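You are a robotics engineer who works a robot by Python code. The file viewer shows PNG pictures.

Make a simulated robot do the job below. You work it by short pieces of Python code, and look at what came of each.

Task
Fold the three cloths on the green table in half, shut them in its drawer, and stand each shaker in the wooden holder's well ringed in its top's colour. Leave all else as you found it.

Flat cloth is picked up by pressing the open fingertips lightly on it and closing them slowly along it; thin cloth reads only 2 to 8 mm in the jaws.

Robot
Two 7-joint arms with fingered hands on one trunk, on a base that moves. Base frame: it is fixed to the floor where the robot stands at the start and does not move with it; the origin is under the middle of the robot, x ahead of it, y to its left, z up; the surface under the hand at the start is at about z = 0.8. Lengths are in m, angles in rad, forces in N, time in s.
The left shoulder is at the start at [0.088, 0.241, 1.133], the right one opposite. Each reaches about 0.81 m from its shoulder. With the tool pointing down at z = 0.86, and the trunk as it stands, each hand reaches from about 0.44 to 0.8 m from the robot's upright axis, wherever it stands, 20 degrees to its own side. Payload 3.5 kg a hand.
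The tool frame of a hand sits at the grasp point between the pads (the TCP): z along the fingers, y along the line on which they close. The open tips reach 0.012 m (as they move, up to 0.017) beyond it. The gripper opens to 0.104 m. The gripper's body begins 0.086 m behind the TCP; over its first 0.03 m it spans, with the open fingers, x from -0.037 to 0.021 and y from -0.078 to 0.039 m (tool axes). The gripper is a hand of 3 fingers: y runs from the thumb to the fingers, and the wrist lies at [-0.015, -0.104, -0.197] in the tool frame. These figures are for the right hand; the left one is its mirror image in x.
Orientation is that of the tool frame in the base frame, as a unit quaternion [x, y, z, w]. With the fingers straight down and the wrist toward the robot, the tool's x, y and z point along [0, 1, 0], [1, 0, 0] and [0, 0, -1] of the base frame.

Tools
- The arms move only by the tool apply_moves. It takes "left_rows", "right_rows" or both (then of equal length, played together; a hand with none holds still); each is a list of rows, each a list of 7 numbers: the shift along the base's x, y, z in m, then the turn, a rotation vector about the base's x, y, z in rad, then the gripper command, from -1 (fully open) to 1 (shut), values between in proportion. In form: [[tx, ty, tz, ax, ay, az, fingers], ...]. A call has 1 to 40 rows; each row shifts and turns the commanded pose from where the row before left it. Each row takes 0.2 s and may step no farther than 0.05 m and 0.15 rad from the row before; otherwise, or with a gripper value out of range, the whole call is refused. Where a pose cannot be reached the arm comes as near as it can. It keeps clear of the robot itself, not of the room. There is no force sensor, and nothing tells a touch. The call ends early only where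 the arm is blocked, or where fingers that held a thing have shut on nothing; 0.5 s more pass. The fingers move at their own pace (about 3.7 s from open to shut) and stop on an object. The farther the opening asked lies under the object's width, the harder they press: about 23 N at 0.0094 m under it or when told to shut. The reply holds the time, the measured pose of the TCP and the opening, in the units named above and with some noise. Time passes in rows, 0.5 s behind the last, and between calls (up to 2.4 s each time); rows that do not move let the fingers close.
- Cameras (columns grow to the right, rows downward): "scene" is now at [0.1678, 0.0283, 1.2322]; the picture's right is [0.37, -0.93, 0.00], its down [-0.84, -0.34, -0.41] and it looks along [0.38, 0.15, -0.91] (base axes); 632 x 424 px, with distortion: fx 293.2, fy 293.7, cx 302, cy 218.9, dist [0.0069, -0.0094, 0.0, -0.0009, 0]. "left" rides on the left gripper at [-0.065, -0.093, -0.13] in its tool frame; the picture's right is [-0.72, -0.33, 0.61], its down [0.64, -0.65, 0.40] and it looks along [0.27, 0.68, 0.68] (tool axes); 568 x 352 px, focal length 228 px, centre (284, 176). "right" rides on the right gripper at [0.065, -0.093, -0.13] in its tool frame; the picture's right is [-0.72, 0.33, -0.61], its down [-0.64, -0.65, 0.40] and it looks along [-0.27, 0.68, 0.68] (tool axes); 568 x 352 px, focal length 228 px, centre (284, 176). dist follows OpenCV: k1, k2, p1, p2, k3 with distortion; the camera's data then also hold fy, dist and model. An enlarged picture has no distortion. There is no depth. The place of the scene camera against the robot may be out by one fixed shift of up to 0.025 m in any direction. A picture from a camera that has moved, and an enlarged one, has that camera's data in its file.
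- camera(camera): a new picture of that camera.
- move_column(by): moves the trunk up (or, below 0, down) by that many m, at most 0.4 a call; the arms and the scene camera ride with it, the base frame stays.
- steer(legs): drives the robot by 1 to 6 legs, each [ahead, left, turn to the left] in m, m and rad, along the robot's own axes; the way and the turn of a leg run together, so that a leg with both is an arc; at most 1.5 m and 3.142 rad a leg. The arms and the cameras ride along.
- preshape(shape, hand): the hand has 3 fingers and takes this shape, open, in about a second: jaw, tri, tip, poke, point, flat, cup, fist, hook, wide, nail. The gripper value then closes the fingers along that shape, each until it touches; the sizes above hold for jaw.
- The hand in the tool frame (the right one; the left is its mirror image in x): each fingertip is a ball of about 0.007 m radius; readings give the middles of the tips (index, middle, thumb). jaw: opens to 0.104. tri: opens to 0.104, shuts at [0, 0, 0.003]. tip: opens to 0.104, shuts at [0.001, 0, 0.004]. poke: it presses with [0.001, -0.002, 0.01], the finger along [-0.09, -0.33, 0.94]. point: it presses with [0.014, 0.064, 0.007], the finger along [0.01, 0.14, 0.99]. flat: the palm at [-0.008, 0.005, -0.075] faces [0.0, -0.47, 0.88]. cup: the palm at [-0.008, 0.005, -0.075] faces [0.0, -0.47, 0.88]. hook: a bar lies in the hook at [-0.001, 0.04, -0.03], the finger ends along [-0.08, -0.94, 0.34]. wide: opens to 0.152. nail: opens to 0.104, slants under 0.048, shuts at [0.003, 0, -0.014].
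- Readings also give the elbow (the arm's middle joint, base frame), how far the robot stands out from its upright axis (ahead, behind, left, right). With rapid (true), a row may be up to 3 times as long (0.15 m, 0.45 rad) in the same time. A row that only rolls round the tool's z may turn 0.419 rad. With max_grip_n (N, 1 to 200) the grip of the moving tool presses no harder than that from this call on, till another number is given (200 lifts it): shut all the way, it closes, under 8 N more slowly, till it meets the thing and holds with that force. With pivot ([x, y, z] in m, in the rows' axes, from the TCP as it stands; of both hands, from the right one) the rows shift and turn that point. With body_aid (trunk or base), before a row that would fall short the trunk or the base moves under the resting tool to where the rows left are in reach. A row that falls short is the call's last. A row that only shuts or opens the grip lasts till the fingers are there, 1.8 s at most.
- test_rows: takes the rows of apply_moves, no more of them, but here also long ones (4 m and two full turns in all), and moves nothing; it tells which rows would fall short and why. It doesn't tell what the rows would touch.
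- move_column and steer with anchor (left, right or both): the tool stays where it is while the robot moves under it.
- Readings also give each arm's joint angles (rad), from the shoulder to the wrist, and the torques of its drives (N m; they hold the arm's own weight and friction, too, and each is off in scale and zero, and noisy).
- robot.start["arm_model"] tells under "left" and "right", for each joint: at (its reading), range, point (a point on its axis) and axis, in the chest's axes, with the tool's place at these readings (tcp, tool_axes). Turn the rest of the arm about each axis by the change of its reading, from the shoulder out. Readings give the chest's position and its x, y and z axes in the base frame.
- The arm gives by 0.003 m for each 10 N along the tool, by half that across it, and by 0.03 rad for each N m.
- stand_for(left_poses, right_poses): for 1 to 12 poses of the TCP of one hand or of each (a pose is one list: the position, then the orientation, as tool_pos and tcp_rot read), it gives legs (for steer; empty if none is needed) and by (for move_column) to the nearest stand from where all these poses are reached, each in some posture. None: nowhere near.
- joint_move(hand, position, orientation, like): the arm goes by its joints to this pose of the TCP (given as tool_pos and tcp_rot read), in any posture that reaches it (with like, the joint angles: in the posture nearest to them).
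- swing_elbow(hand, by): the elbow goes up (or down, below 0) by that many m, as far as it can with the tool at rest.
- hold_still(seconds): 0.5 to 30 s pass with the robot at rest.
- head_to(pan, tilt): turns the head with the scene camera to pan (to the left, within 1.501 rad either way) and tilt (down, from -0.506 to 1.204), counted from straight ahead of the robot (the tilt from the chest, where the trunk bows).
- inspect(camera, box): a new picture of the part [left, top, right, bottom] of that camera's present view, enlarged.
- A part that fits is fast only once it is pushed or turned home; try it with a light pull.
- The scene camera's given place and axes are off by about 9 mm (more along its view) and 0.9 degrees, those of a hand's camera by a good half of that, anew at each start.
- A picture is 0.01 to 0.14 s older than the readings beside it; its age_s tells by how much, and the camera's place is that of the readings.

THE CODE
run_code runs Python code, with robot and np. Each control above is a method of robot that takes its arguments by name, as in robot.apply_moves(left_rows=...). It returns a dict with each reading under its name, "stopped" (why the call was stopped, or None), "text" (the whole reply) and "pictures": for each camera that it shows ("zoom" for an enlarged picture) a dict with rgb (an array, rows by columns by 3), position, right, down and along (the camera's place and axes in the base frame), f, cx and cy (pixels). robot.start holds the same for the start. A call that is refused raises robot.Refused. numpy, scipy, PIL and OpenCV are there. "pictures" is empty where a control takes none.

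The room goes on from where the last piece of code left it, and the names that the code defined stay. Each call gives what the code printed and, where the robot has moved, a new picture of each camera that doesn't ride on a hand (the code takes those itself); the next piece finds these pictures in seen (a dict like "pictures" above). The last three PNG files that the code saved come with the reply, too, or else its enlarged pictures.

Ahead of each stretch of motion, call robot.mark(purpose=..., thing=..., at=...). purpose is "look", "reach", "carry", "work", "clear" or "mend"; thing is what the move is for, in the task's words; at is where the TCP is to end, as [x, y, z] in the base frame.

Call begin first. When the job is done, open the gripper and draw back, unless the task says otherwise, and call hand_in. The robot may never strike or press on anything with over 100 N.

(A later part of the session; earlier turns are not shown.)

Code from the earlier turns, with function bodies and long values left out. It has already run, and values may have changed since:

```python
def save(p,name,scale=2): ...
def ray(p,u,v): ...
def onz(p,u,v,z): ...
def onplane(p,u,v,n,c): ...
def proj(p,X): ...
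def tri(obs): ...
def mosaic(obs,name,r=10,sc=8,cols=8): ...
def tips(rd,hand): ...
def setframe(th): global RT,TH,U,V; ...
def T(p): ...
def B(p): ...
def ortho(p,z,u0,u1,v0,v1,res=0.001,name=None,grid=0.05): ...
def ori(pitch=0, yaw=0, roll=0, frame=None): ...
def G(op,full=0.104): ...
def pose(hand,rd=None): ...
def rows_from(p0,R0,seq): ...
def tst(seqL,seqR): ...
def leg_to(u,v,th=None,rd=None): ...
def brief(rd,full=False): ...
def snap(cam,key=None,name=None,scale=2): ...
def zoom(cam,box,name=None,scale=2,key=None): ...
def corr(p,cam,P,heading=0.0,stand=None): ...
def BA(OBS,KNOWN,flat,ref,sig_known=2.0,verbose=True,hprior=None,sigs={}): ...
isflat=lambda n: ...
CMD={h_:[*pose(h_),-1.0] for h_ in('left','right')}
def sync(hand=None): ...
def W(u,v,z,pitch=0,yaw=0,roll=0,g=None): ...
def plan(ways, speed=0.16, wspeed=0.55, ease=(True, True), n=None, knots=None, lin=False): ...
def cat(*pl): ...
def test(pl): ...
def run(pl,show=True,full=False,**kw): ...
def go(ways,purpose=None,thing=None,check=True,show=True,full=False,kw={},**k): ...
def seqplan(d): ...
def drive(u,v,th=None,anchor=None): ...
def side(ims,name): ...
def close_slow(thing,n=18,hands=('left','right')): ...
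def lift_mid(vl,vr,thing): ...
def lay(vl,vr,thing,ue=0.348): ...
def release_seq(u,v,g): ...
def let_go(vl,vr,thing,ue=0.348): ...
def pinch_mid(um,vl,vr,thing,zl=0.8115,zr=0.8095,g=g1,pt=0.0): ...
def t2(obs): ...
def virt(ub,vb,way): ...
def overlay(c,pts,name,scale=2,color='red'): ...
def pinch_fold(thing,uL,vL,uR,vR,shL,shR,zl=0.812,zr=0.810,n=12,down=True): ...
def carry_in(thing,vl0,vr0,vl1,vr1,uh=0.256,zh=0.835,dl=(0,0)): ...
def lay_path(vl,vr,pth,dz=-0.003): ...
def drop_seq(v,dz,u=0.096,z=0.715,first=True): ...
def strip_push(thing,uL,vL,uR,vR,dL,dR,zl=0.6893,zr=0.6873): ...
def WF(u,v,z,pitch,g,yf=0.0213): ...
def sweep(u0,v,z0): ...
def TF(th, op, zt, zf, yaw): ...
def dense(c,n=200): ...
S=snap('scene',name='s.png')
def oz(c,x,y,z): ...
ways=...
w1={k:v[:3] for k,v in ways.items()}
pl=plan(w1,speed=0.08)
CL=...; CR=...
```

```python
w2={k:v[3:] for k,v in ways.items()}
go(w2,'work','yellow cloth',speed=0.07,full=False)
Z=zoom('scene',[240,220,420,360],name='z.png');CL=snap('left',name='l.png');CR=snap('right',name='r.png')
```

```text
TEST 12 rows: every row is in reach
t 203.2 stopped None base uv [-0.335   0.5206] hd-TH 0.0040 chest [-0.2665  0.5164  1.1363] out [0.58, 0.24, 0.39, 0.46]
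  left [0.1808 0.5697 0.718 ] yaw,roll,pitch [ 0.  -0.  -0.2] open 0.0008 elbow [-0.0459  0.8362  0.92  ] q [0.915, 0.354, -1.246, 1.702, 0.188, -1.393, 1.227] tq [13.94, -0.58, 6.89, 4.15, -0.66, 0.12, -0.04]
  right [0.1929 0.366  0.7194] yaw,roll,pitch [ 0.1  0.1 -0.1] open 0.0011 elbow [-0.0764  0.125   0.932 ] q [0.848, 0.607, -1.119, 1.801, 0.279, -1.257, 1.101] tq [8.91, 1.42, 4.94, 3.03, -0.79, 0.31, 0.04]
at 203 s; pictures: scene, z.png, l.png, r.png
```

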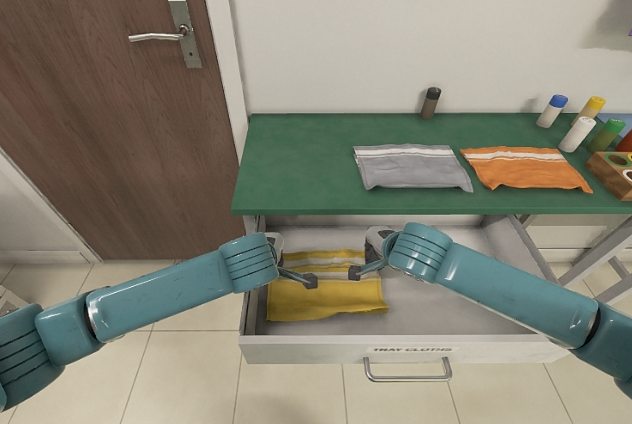

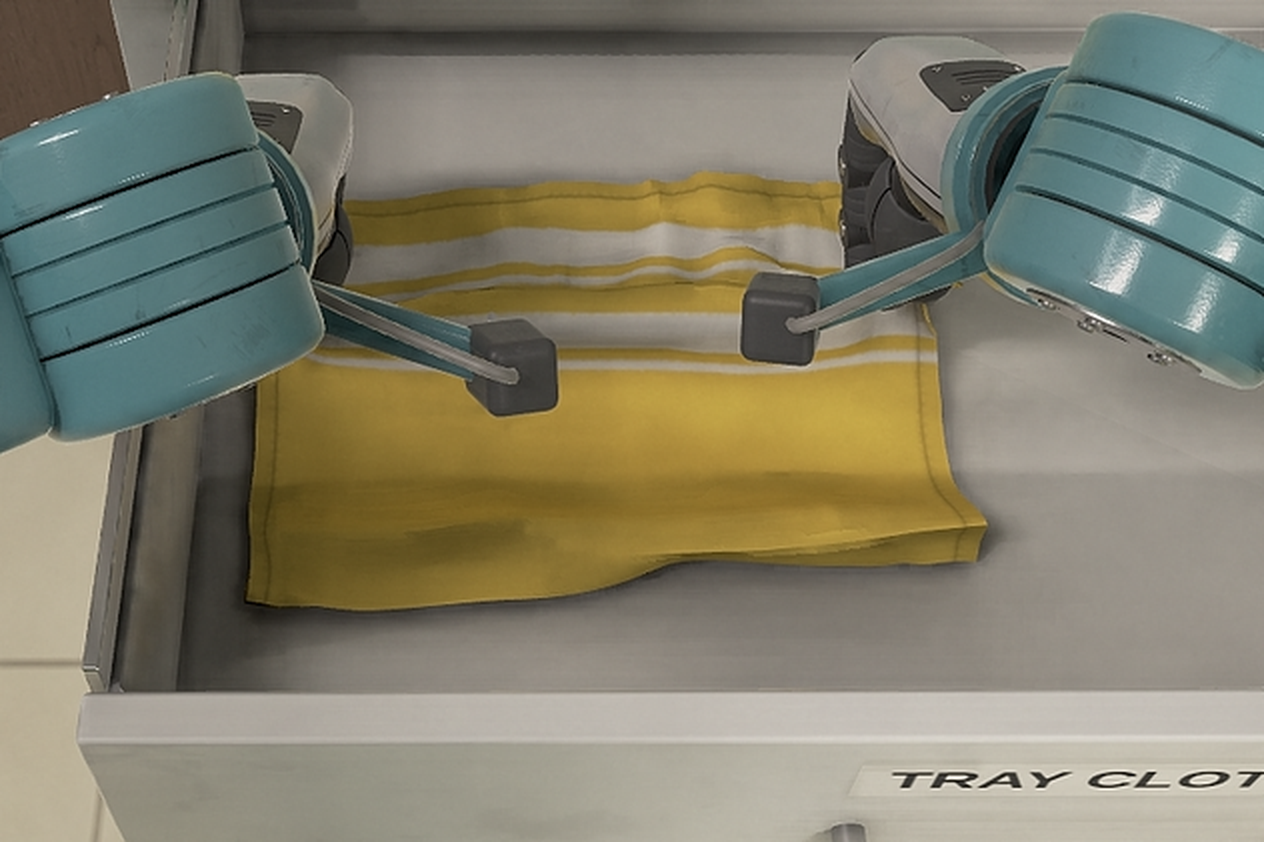

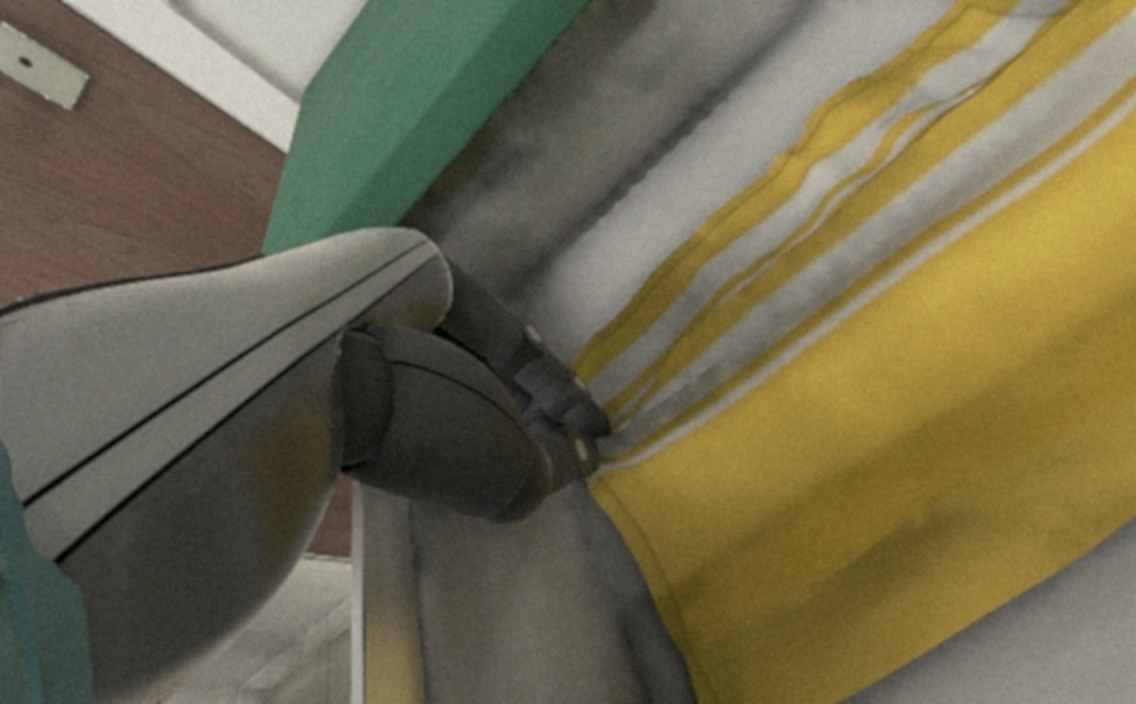

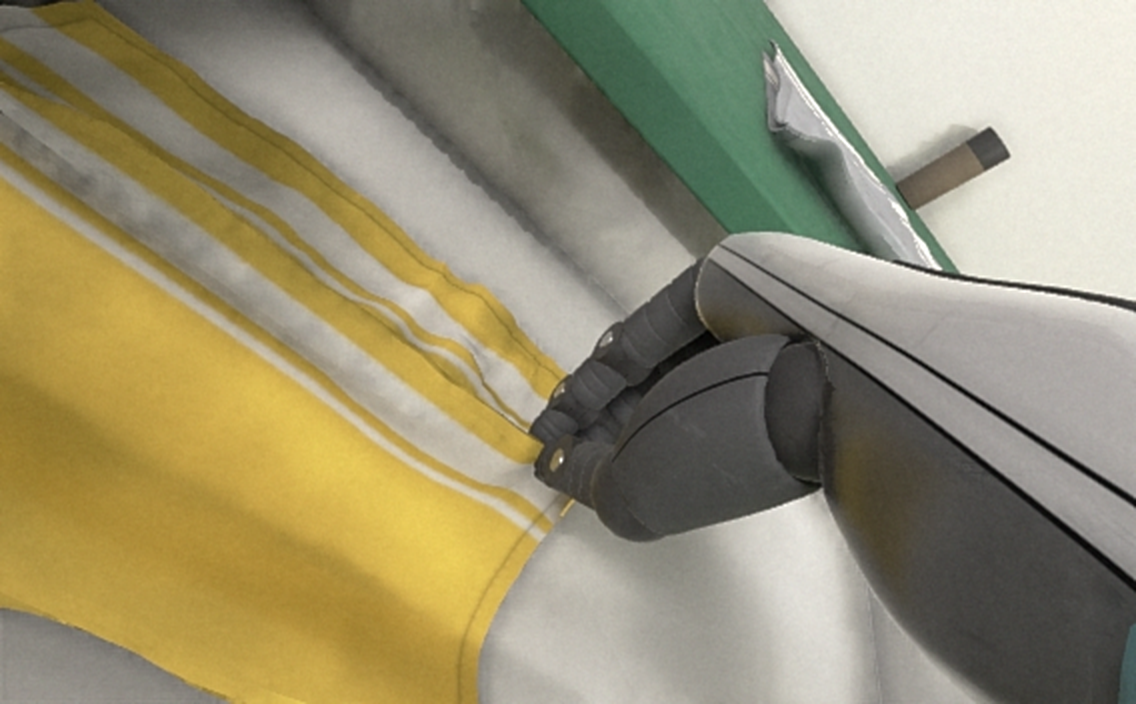

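```python
for nm,x,y,z in [('fold L',247,602,0.68),('fold L2',400,610,0.68),('fold mid',680,562,0.68),('fold R low',977,560,0.678),('fold R top',987,523,0.70),('far L',350,201,0.677),('far mid',560,181,0.677),('far R',835,183,0.677),
 ('low thin stripe',600,275,0.677),('top edge',600,283,0.705),('top thin stripe',640,368,0.70)]:
    print(nm,oz(Z,x,y,z))
I=ortho(Z,0.68,0.04,0.30,0.30,0.62,res=0.0004,name='o.png',grid=0.02)
# stripe of top layer by stereo
def online(c,pts,z): return [oz(c,x,y,z) for x,y in pts]
for z in (0.70,0.705,0.71,0.715):
    print(z,oz(Z,640,368,z),oz(Z,560,366,z),oz(CL,860,300,z),oz(CR,260,360,z),oz(CR,200,318,z))
```

```text
fold L [0.0933 0.5876 0.68  ]
fold L2 [0.0906 0.537  0.68  ]
fold mid [0.107  0.4435 0.68  ]
fold R low [0.1086 0.3432 0.678 ]
fold R top [0.1115 0.3441 0.7   ]
far L [0.2559 0.5606 0.677 ]
far mid [0.2655 0.4778 0.677 ]
far R [0.2645 0.369  0.677 ]
low thin stripe [0.2218 0.4642 0.677 ]
top edge [0.2005 0.4669 0.705 ]
top thin stripe [0.1689 0.4543 0.7   ]
0.7 [0.1689 0.4543 0.7   ] [0.1697 0.4822 0.7   ] [0.1699 0.4695 0.7   ] [0.1666 0.4573 0.7   ] [0.1666 0.476  0.7   ]
0.705 [0.166  0.4548 0.705 ] [0.1668 0.4825 0.705 ] [0.1672 0.4708 0.705 ] [0.1645 0.4564 0.705 ] [0.1646 0.4744 0.705 ]
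0.71 [0.1632 0.4554 0.71  ] [0.1639 0.4828 0.71  ] [0.1645 0.4721 0.71  ] [0.1625 0.4554 0.71  ] [0.1625 0.4728 0.71  ]
0.715 [0.1603 0.4559 0.715 ] [0.1611 0.4832 0.715 ] [0.1618 0.4733 0.715 ] [0.1604 0.4545 0.715 ] [0.1605 0.4712 0.715 ]
at 203 s; pictures: o.png
```

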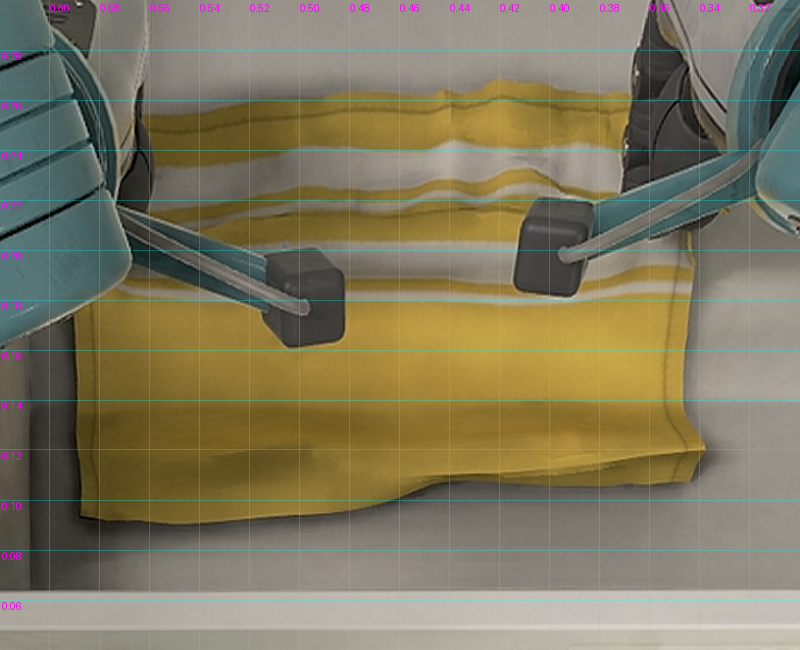

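```python
go(dict(left=[W(0.203,0.569,0.712,7),W(0.222,0.568,0.704,13)],right=[W(0.216,0.365,0.712,7),W(0.236,0.364,0.703,13)]),'work','yellow cloth',speed=0.05,wspeed=0.3,full=True)
Z=zoom('scene',[240,200,420,340],name='z.png');CL=snap('left',name='l.png');CR=snap('right',name='r.png')
```

```text
TEST 7 rows: every row is in reach
t 205.0 stopped None base uv [-0.335   0.5206] hd-TH 0.0040 chest [-0.2662  0.5164  1.1357] out [0.61, 0.24, 0.38, 0.46]
  left [0.2226 0.5678 0.7048] yaw,roll,pitch [-0.1 -0.  13.2] open 0.0008 elbow [-0.051  0.83   0.912] q [0.894, 0.333, -1.309, 1.585, -0.089, -1.218, 1.354] tq [13.96, -0.76, 6.73, 4.09, -0.74, 0.13, 0.04]
     tips [[-0.0045, 0.0059, 0.0033], [0.0122, 0.0072, 0.0025], [0.0034, -0.0014, 0.0004]] [0.2291 0.5633 0.7029 0.2302 0.58   0.704  0.2213 0.5712 0.7041]
  right [0.2369 0.365  0.7038] yaw,roll,pitch [ 0.3 -0.1 12.9] open 0.0011 elbow [-0.0825  0.1355  0.92  ] q [0.806, 0.571, -1.147, 1.67, -0.017, -1.049, 1.222] tq [9.53, 1.18, 5.06, 3.62, -0.75, 0.26, 0.02]
     tips [[0.0047, 0.0052, 0.003], [-0.0111, 0.0065, 0.0022], [-0.0003, -0.0028, 0.0009]] [0.2426 0.3697 0.702  0.2438 0.3539 0.7031 0.2344 0.3647 0.7023]
at 205 s; pictures: scene, z.png, l.png, r.png
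```

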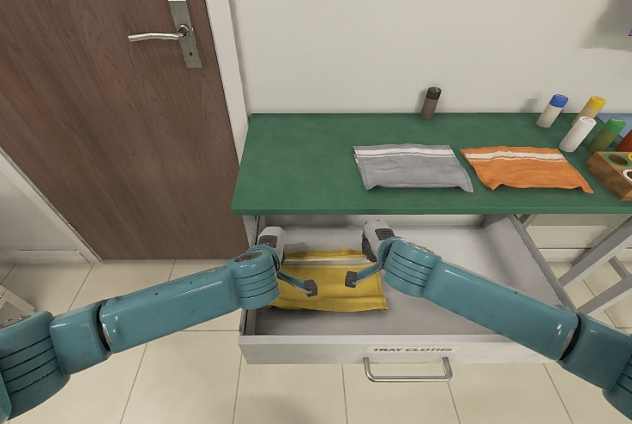

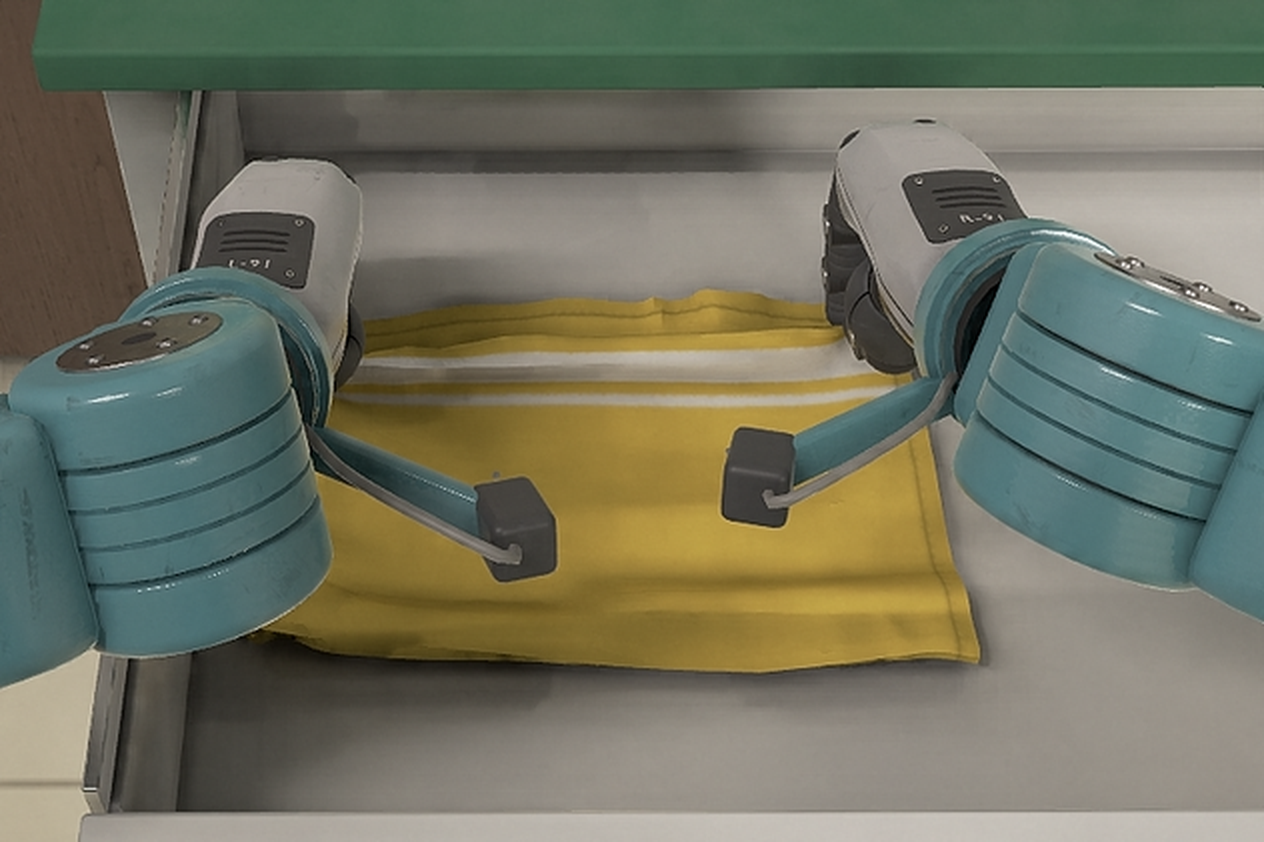

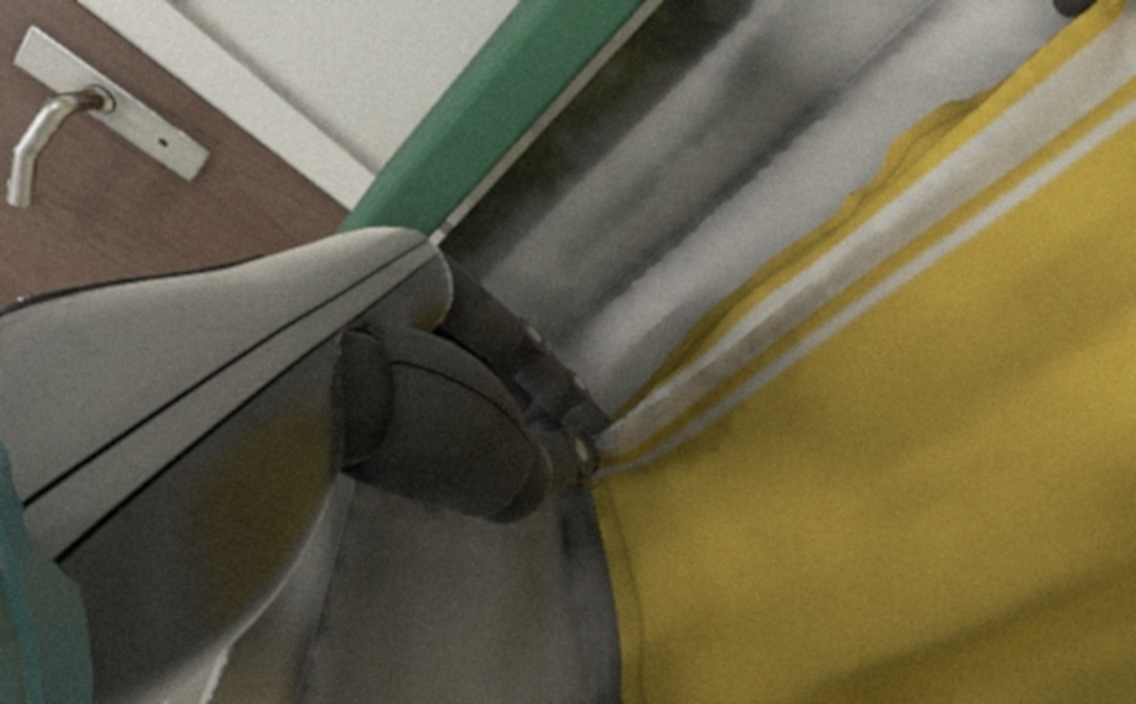

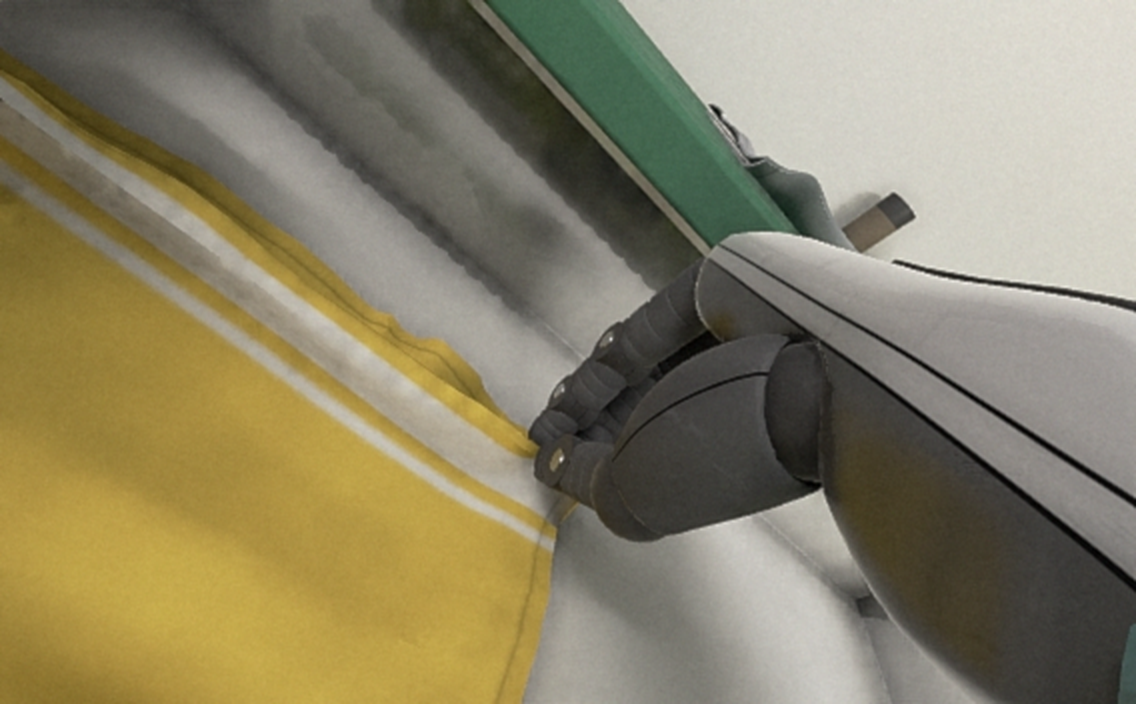

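```python
for nm,x,y,z in [('fold L',248,638,0.68),('fold L2',400,661,0.68),('fold mid',680,671,0.68),('fold R',978,662,0.678),('far L',370,321,0.677),('far mid',560,298,0.677),('far R',820,303,0.677)]:
    print(nm,oz(Z,x,y,z))
for z in (0.69,0.695,0.70,0.705):
    print(z,oz(Z,640,401,z),oz(Z,400,400,z),oz(Z,880,392,z),oz(CL,880,288,z),oz(CR,260,360,z),oz(CR,550,542,z))
I=ortho(Z,0.68,0.04,0.30,0.30,0.62,res=0.0004,name='o.png',grid=0.02)
a=zoom('right',[200,160,340,300],name='z2.png');b=zoom('left',[240,160,380,300],name='z3.png')
```

```text
fold L [0.123  0.5897 0.68  ]
fold L2 [0.1148 0.5377 0.68  ]
fold mid [0.1112 0.4434 0.68  ]
fold R [0.1153 0.3419 0.678 ]
far L [0.2562 0.5529 0.677 ]
far mid [0.2672 0.478  0.677 ]
far R [0.2647 0.3753 0.677 ]
0.69 [0.2111 0.451  0.69  ] [0.2116 0.5397 0.69  ] [0.215  0.3616 0.69  ] [0.2103 0.4634 0.69  ] [0.2078 0.4538 0.69  ] [0.2144 0.3501 0.69  ]
0.695 [0.208  0.4515 0.695 ] [0.2084 0.5395 0.695 ] [0.2118 0.363  0.695 ] [0.2059 0.4651 0.695 ] [0.2043 0.4528 0.695 ] [0.2106 0.3534 0.695 ]
0.7 [0.2048 0.4521 0.7   ] [0.2052 0.5393 0.7   ] [0.2086 0.3644 0.7   ] [0.2015 0.4669 0.7   ] [0.2007 0.4517 0.7   ] [0.2068 0.3567 0.7   ]
0.705 [0.2016 0.4527 0.705 ] [0.202  0.5391 0.705 ] [0.2054 0.3657 0.705 ] [0.1971 0.4686 0.705 ] [0.1972 0.4506 0.705 ] [0.203 0.36  0.705]
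at 205 s; pictures: o.png, z2.png, z3.png
```

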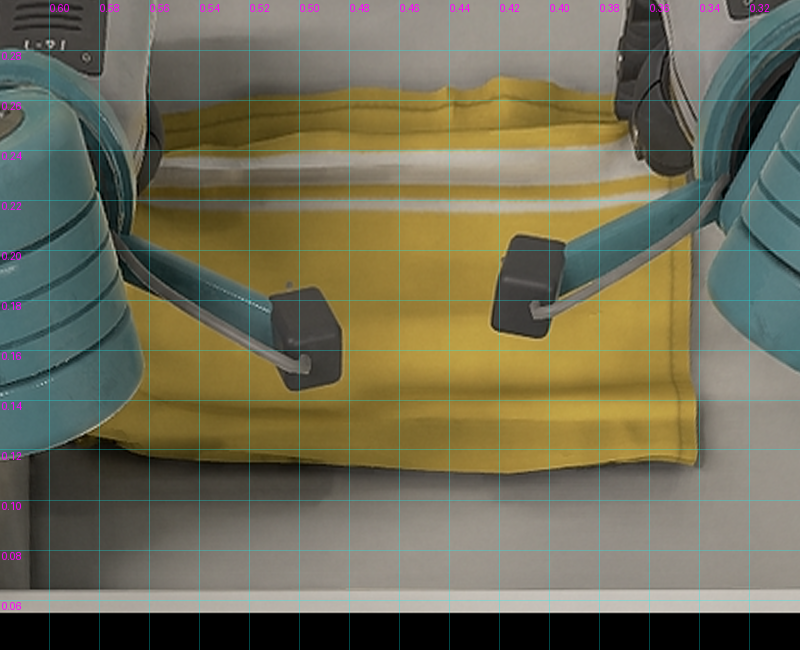

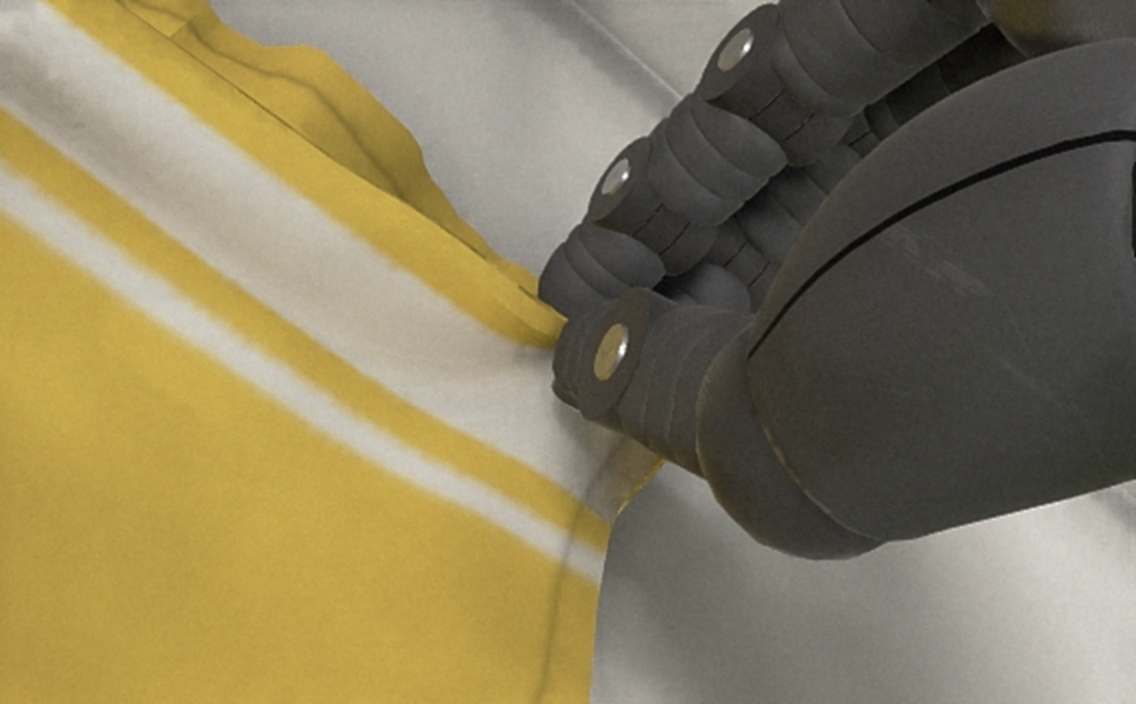

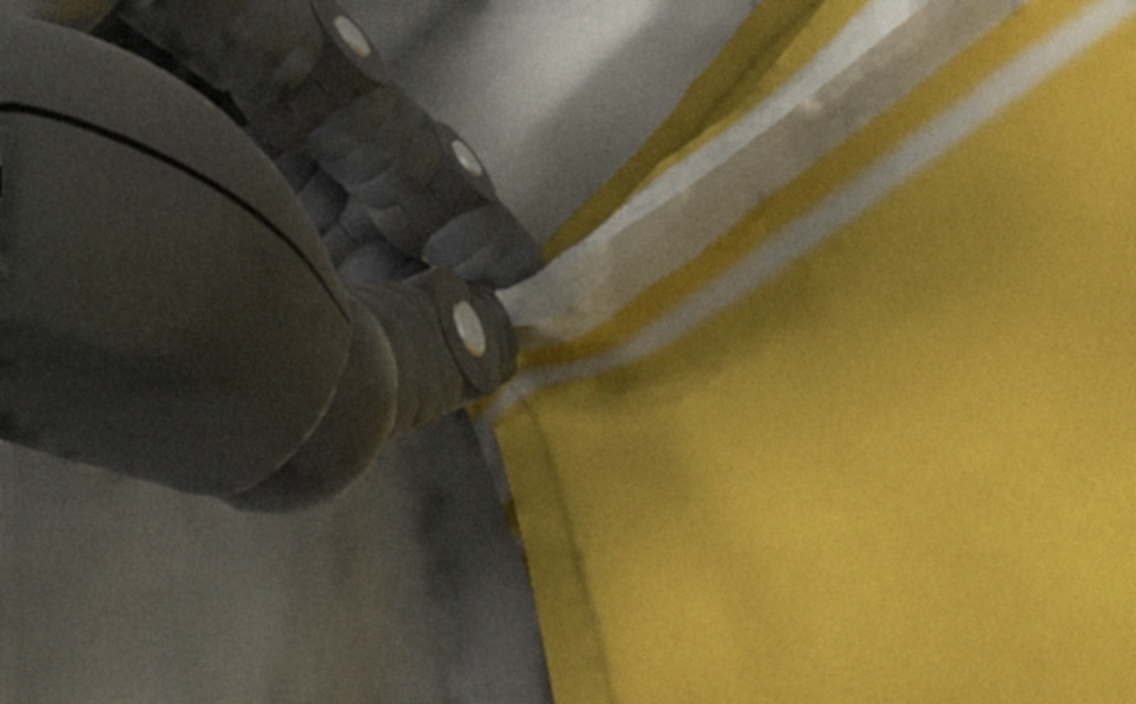

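```python
def rel(u,v,z,p=13):
    g_=G(0.028)
    return [W(u,v,z,p,g=1),W(u,v,z,p,g=g_),W(u,v,z+0.001,p,g=g_),W(u,v,z+0.003,p,g=g_),W(u,v,z+0.008,p,g=g_),W(u-0.001,v,z+0.017,p,g=g_),W(u-0.003,v,z+0.032,p,g=g_),W(u-0.007,v,z+0.053,p-1,g=g_),W(u-0.011,v,z+0.080,p-2,g=g_),W(u-0.012,v,z+0.108,p-4,g=g_),W(u-0.008,v,z+0.132,p-6,g=g_),W(u-0.002,v,z+0.146,p-7,g=g_),W(u+0.001,v,z+0.150,p-7,g=g_)]
pl=seqplan({'left':rel(0.220,0.568,0.703),'right':rel(0.240,0.364,0.702)})
if test(pl):
    robot.mark(purpose='clear',thing='yellow cloth',at=B([0.241,0.364,0.852]).tolist());run(pl,full=True)
    Z=zoom('scene',[240,200,420,340],name='z.png');CL=snap('left',name='l.png');CR=snap('right',name='r.png')
```

```text
TEST 13 rows: every row is in reach
t 208.6 stopped None base uv [-0.335   0.5206] hd-TH 0.0040 chest [-0.2664  0.5164  1.1359] out [0.63, 0.24, 0.38, 0.46]
  left [0.2214 0.5681 0.8539] yaw,roll,pitch [-0.  -0.3  6.2] open 0.0288 elbow [-0.0066  0.834   0.965 ] q [1.11, 0.342, -1.115, 1.85, 0.3, -1.607, 1.136] tq [16.56, -1.09, 7.83, 3.28, -0.67, 0.31, 0.01]
     tips [[-0.0061, 0.0206, 0.0042], [0.0121, 0.0209, 0.0041], [-0.0005, -0.022, 0.0021]] [0.2423 0.562  0.852  0.2426 0.5802 0.852  0.1998 0.5676 0.8494]
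  right [0.2417 0.3657 0.8532] yaw,roll,pitch [0.3 0.1 6.1] open 0.0286 elbow [-0.0361  0.1232  0.977 ] q [1.07, 0.609, -1.011, 1.908, 0.426, -1.445, 1.016] tq [10.51, 0.71, 5.12, 2.23, -0.77, 0.57, 0.01]
     tips [[0.0062, 0.0214, 0.0037], [-0.0106, 0.0207, 0.0044], [-0.0001, -0.0224, 0.0029]] [0.2634 0.372  0.8518 0.2628 0.3552 0.851  0.2197 0.3655 0.8479]
at 209 s; pictures: scene, z.png, l.png, r.png
```

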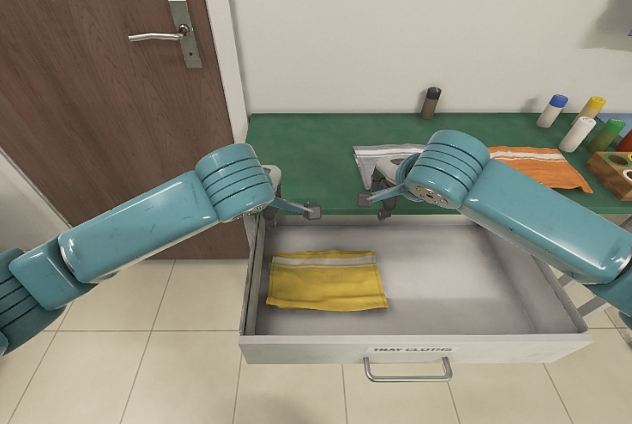

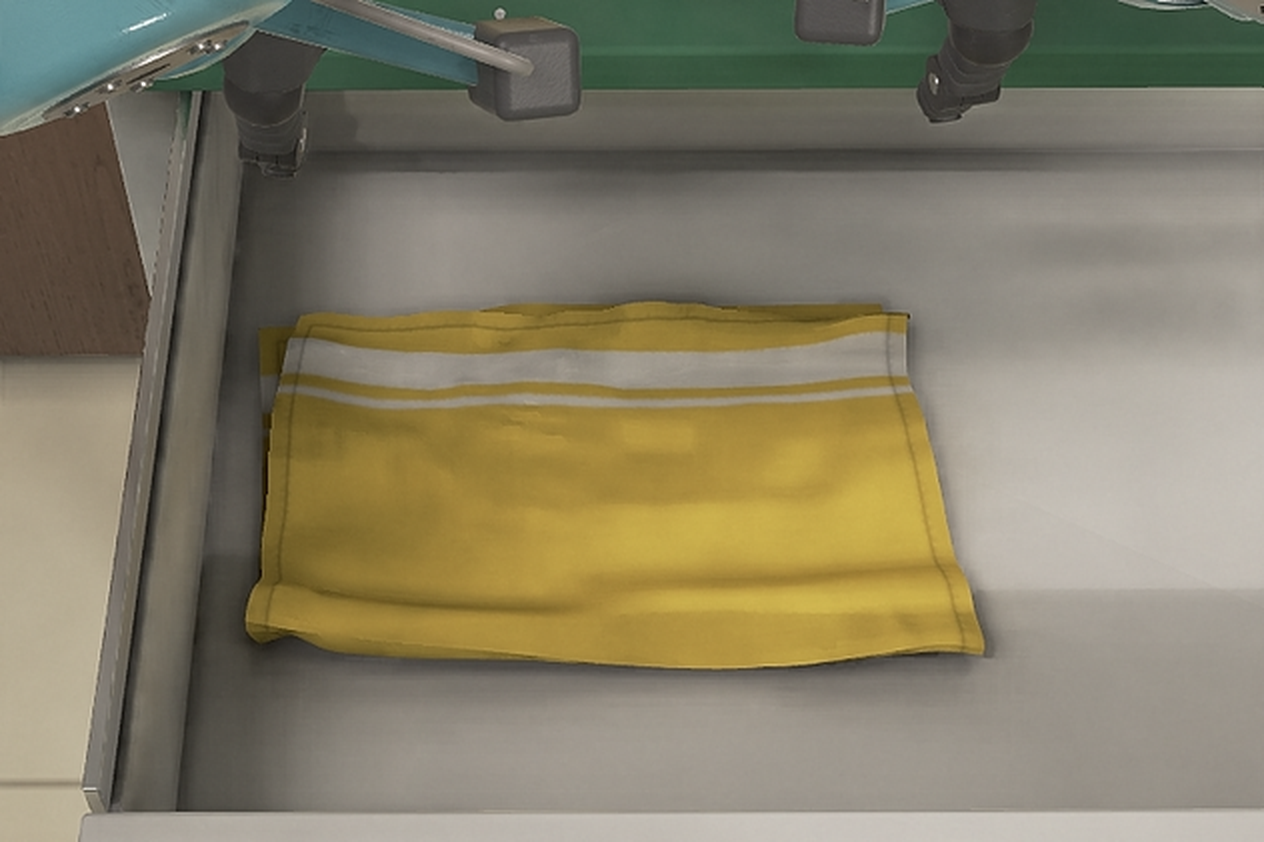

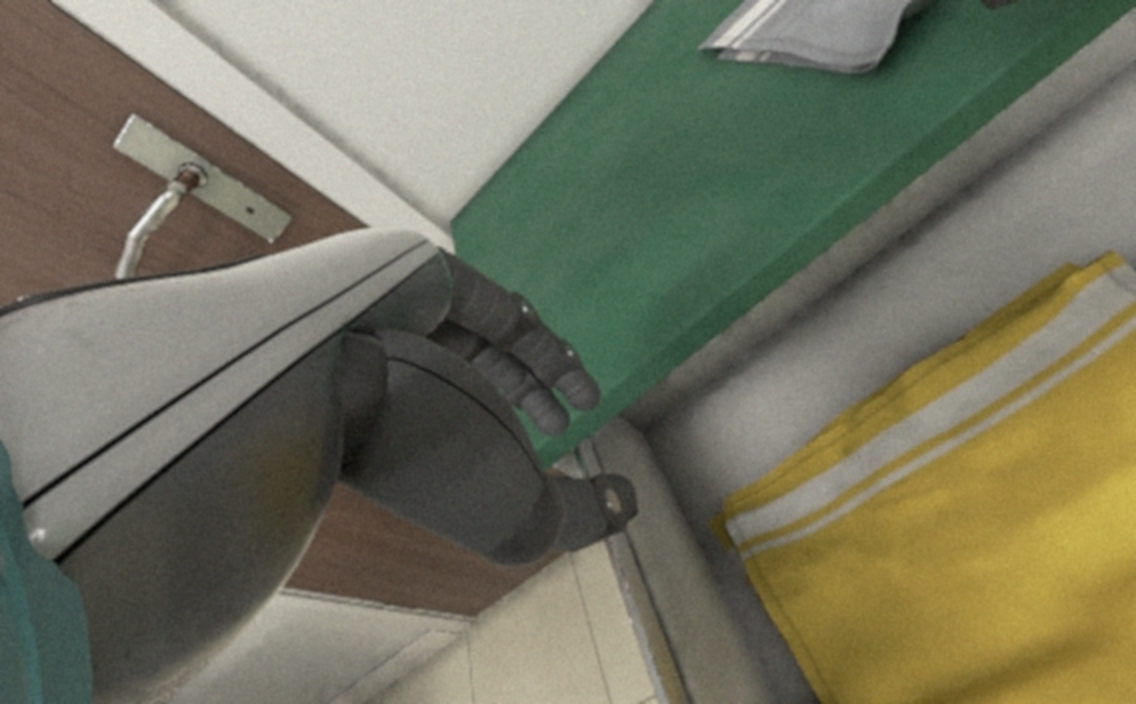

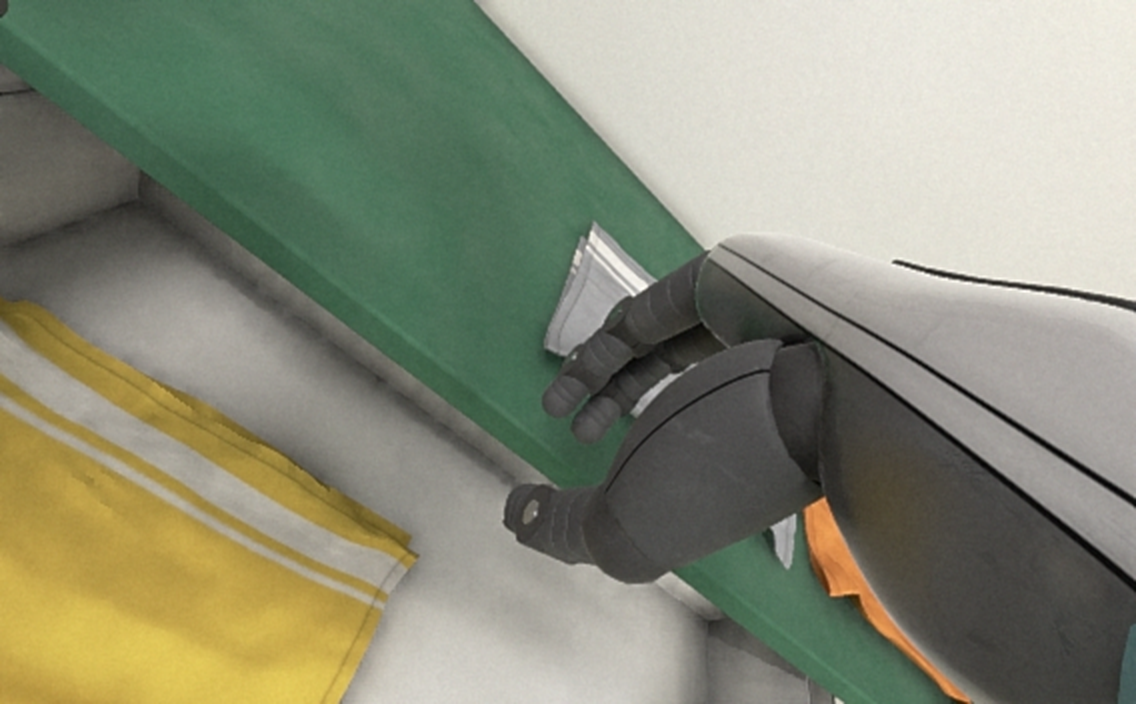

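```python
robot.mark(purpose='reach',thing='grey cloth',at=B([0.352,0.167,0.845]).tolist())
drive(-0.335,0.245)
S=snap('scene',name='s.png');Z=zoom('scene',[220,110,400,230],name='z.png');CL=snap('left',name='l.png');CR=snap('right')
print({h:T(CMD[h][0]) for h in CMD})
```

```text
t 210.4 stopped None base uv [-0.336   0.2366] hd-TH -0.0060 chest [-0.2668  0.2329  1.1358] out [0.63, 0.24, 0.38, 0.47]
  left [0.2212 0.2832 0.8534] yaw,roll,pitch [-0.2  0.2  6.2] open 0.0288 elbow [-0.0056  0.5498  0.965 ] q [1.112, 0.339, -1.119, 1.847, 0.295, -1.613, 1.136] tq [16.71, 0.39, 8.02, 3.44, -0.56, 0.31, -0.01]
  right [0.2408 0.0801 0.8529] yaw,roll,pitch [0.  0.2 6.1] open 0.0286 elbow [-0.0377 -0.1598  0.977 ] q [1.07, 0.611, -1.011, 1.908, 0.428, -1.443, 1.016] tq [10.46, 0.79, 5.11, 2.63, -0.64, 0.49, 0.1]
{'left': array([0.2212, 0.2832, 0.8534]), 'right': array([0.2408, 0.0801, 0.8529])}
at 210 s; pictures: scene, s.png, z.png, l.png
```

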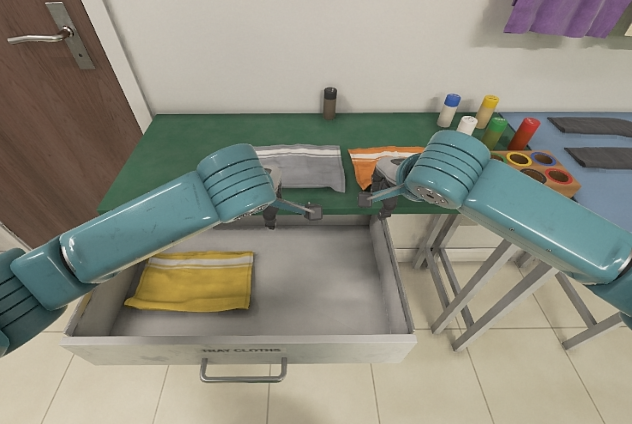

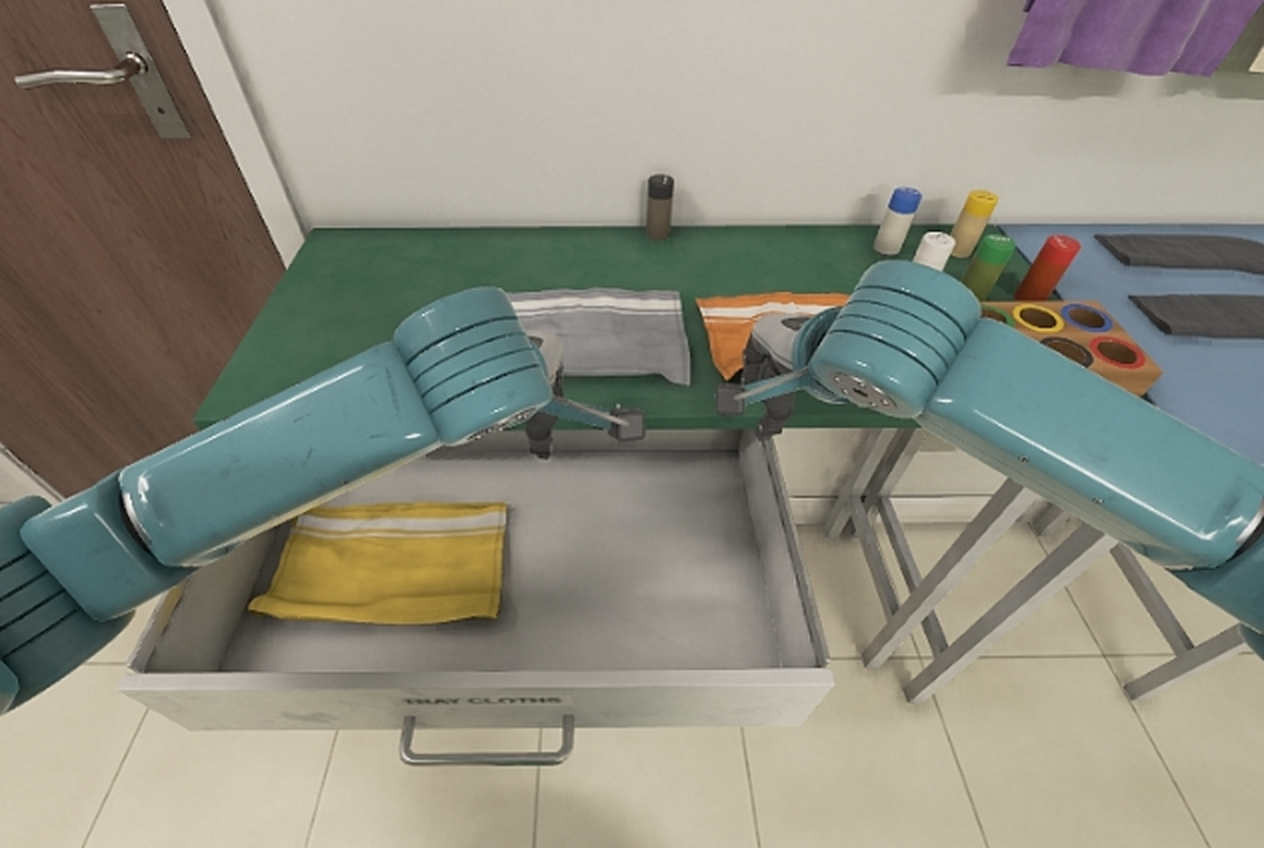

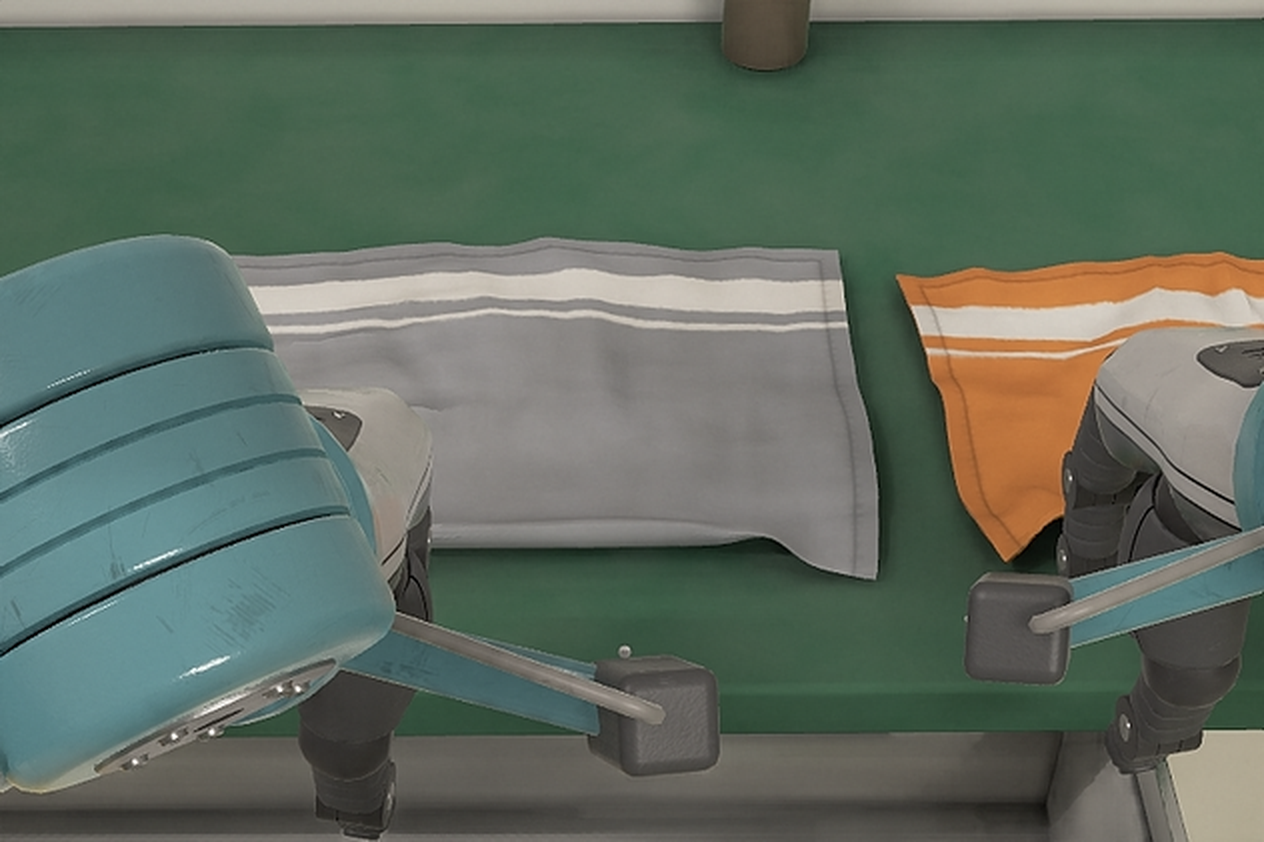

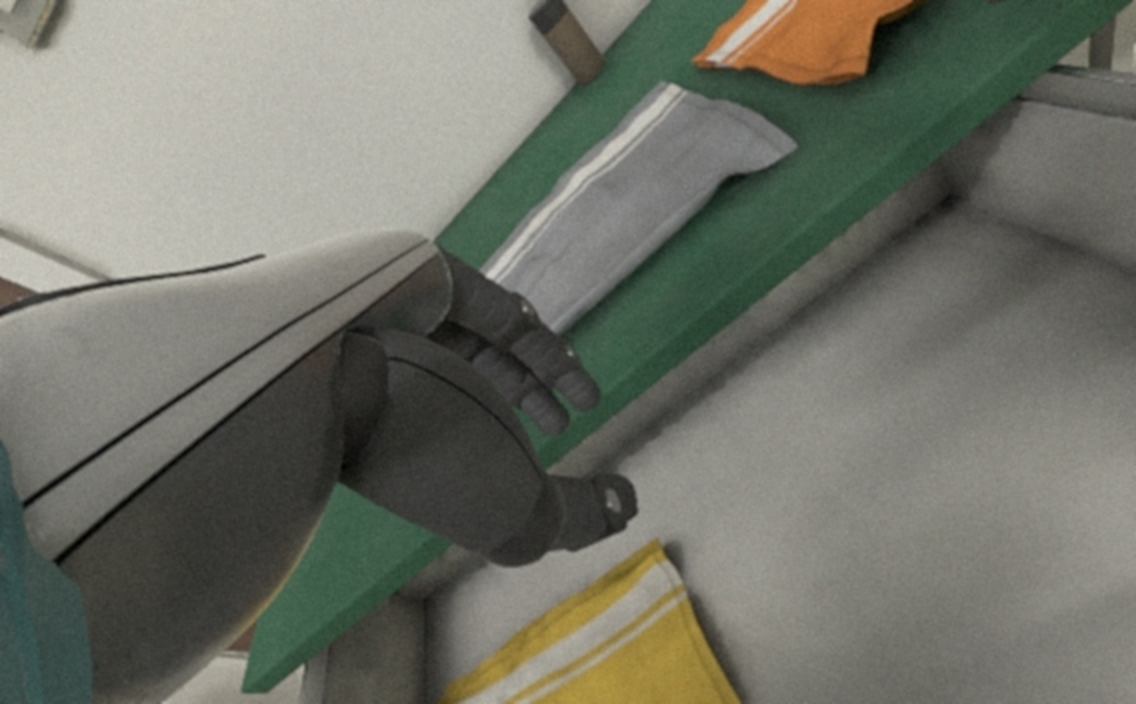

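```python
print('corner',t2([(Z,877,579),(CL,797,147)]),'dent',t2([(Z,772,538),(CL,733,176)]),'far corner',t2([(Z,838,251),(CL,666,81)]))
for z in (0.805,0.81,0.815,0.82):
    print(z,oz(Z,600,546,z),oz(Z,450,547,z),oz(CL,620,280,z),oz(CL,570,325,z),oz(CL,680,222,z))
I=ortho(Z,0.812,0.28,0.52,0.08,0.40,res=0.0004,name='o.png',grid=0.02)
b=zoom('left',[270,30,420,180],name='z3.png')
```

```text
corner (array([0.317 , 0.1382, 0.8143]), [0.0009, 0.0009]) dent (array([0.3246, 0.1691, 0.823 ]), [0.0027, 0.0027]) far corner (array([0.4978, 0.1313, 0.8086]), [0.0032, 0.0032])
0.805 [0.344  0.2233 0.805 ] [0.3438 0.2712 0.805 ] [0.3447 0.2463 0.805 ] [0.3448 0.2886 0.805 ] [0.3475 0.1983 0.805 ]
0.81 [0.3385 0.2234 0.81  ] [0.3383 0.2707 0.81  ] [0.3378 0.2455 0.81  ] [0.338  0.2865 0.81  ] [0.3406 0.1989 0.81  ]
0.815 [0.333  0.2235 0.815 ] [0.3328 0.2703 0.815 ] [0.331  0.2447 0.815 ] [0.3311 0.2844 0.815 ] [0.3337 0.1996 0.815 ]
0.82 [0.3275 0.2236 0.82  ] [0.3273 0.2698 0.82  ] [0.3242 0.2439 0.82  ] [0.3243 0.2823 0.82  ] [0.3267 0.2002 0.82  ]
at 210 s; pictures: o.png, z3.png
```

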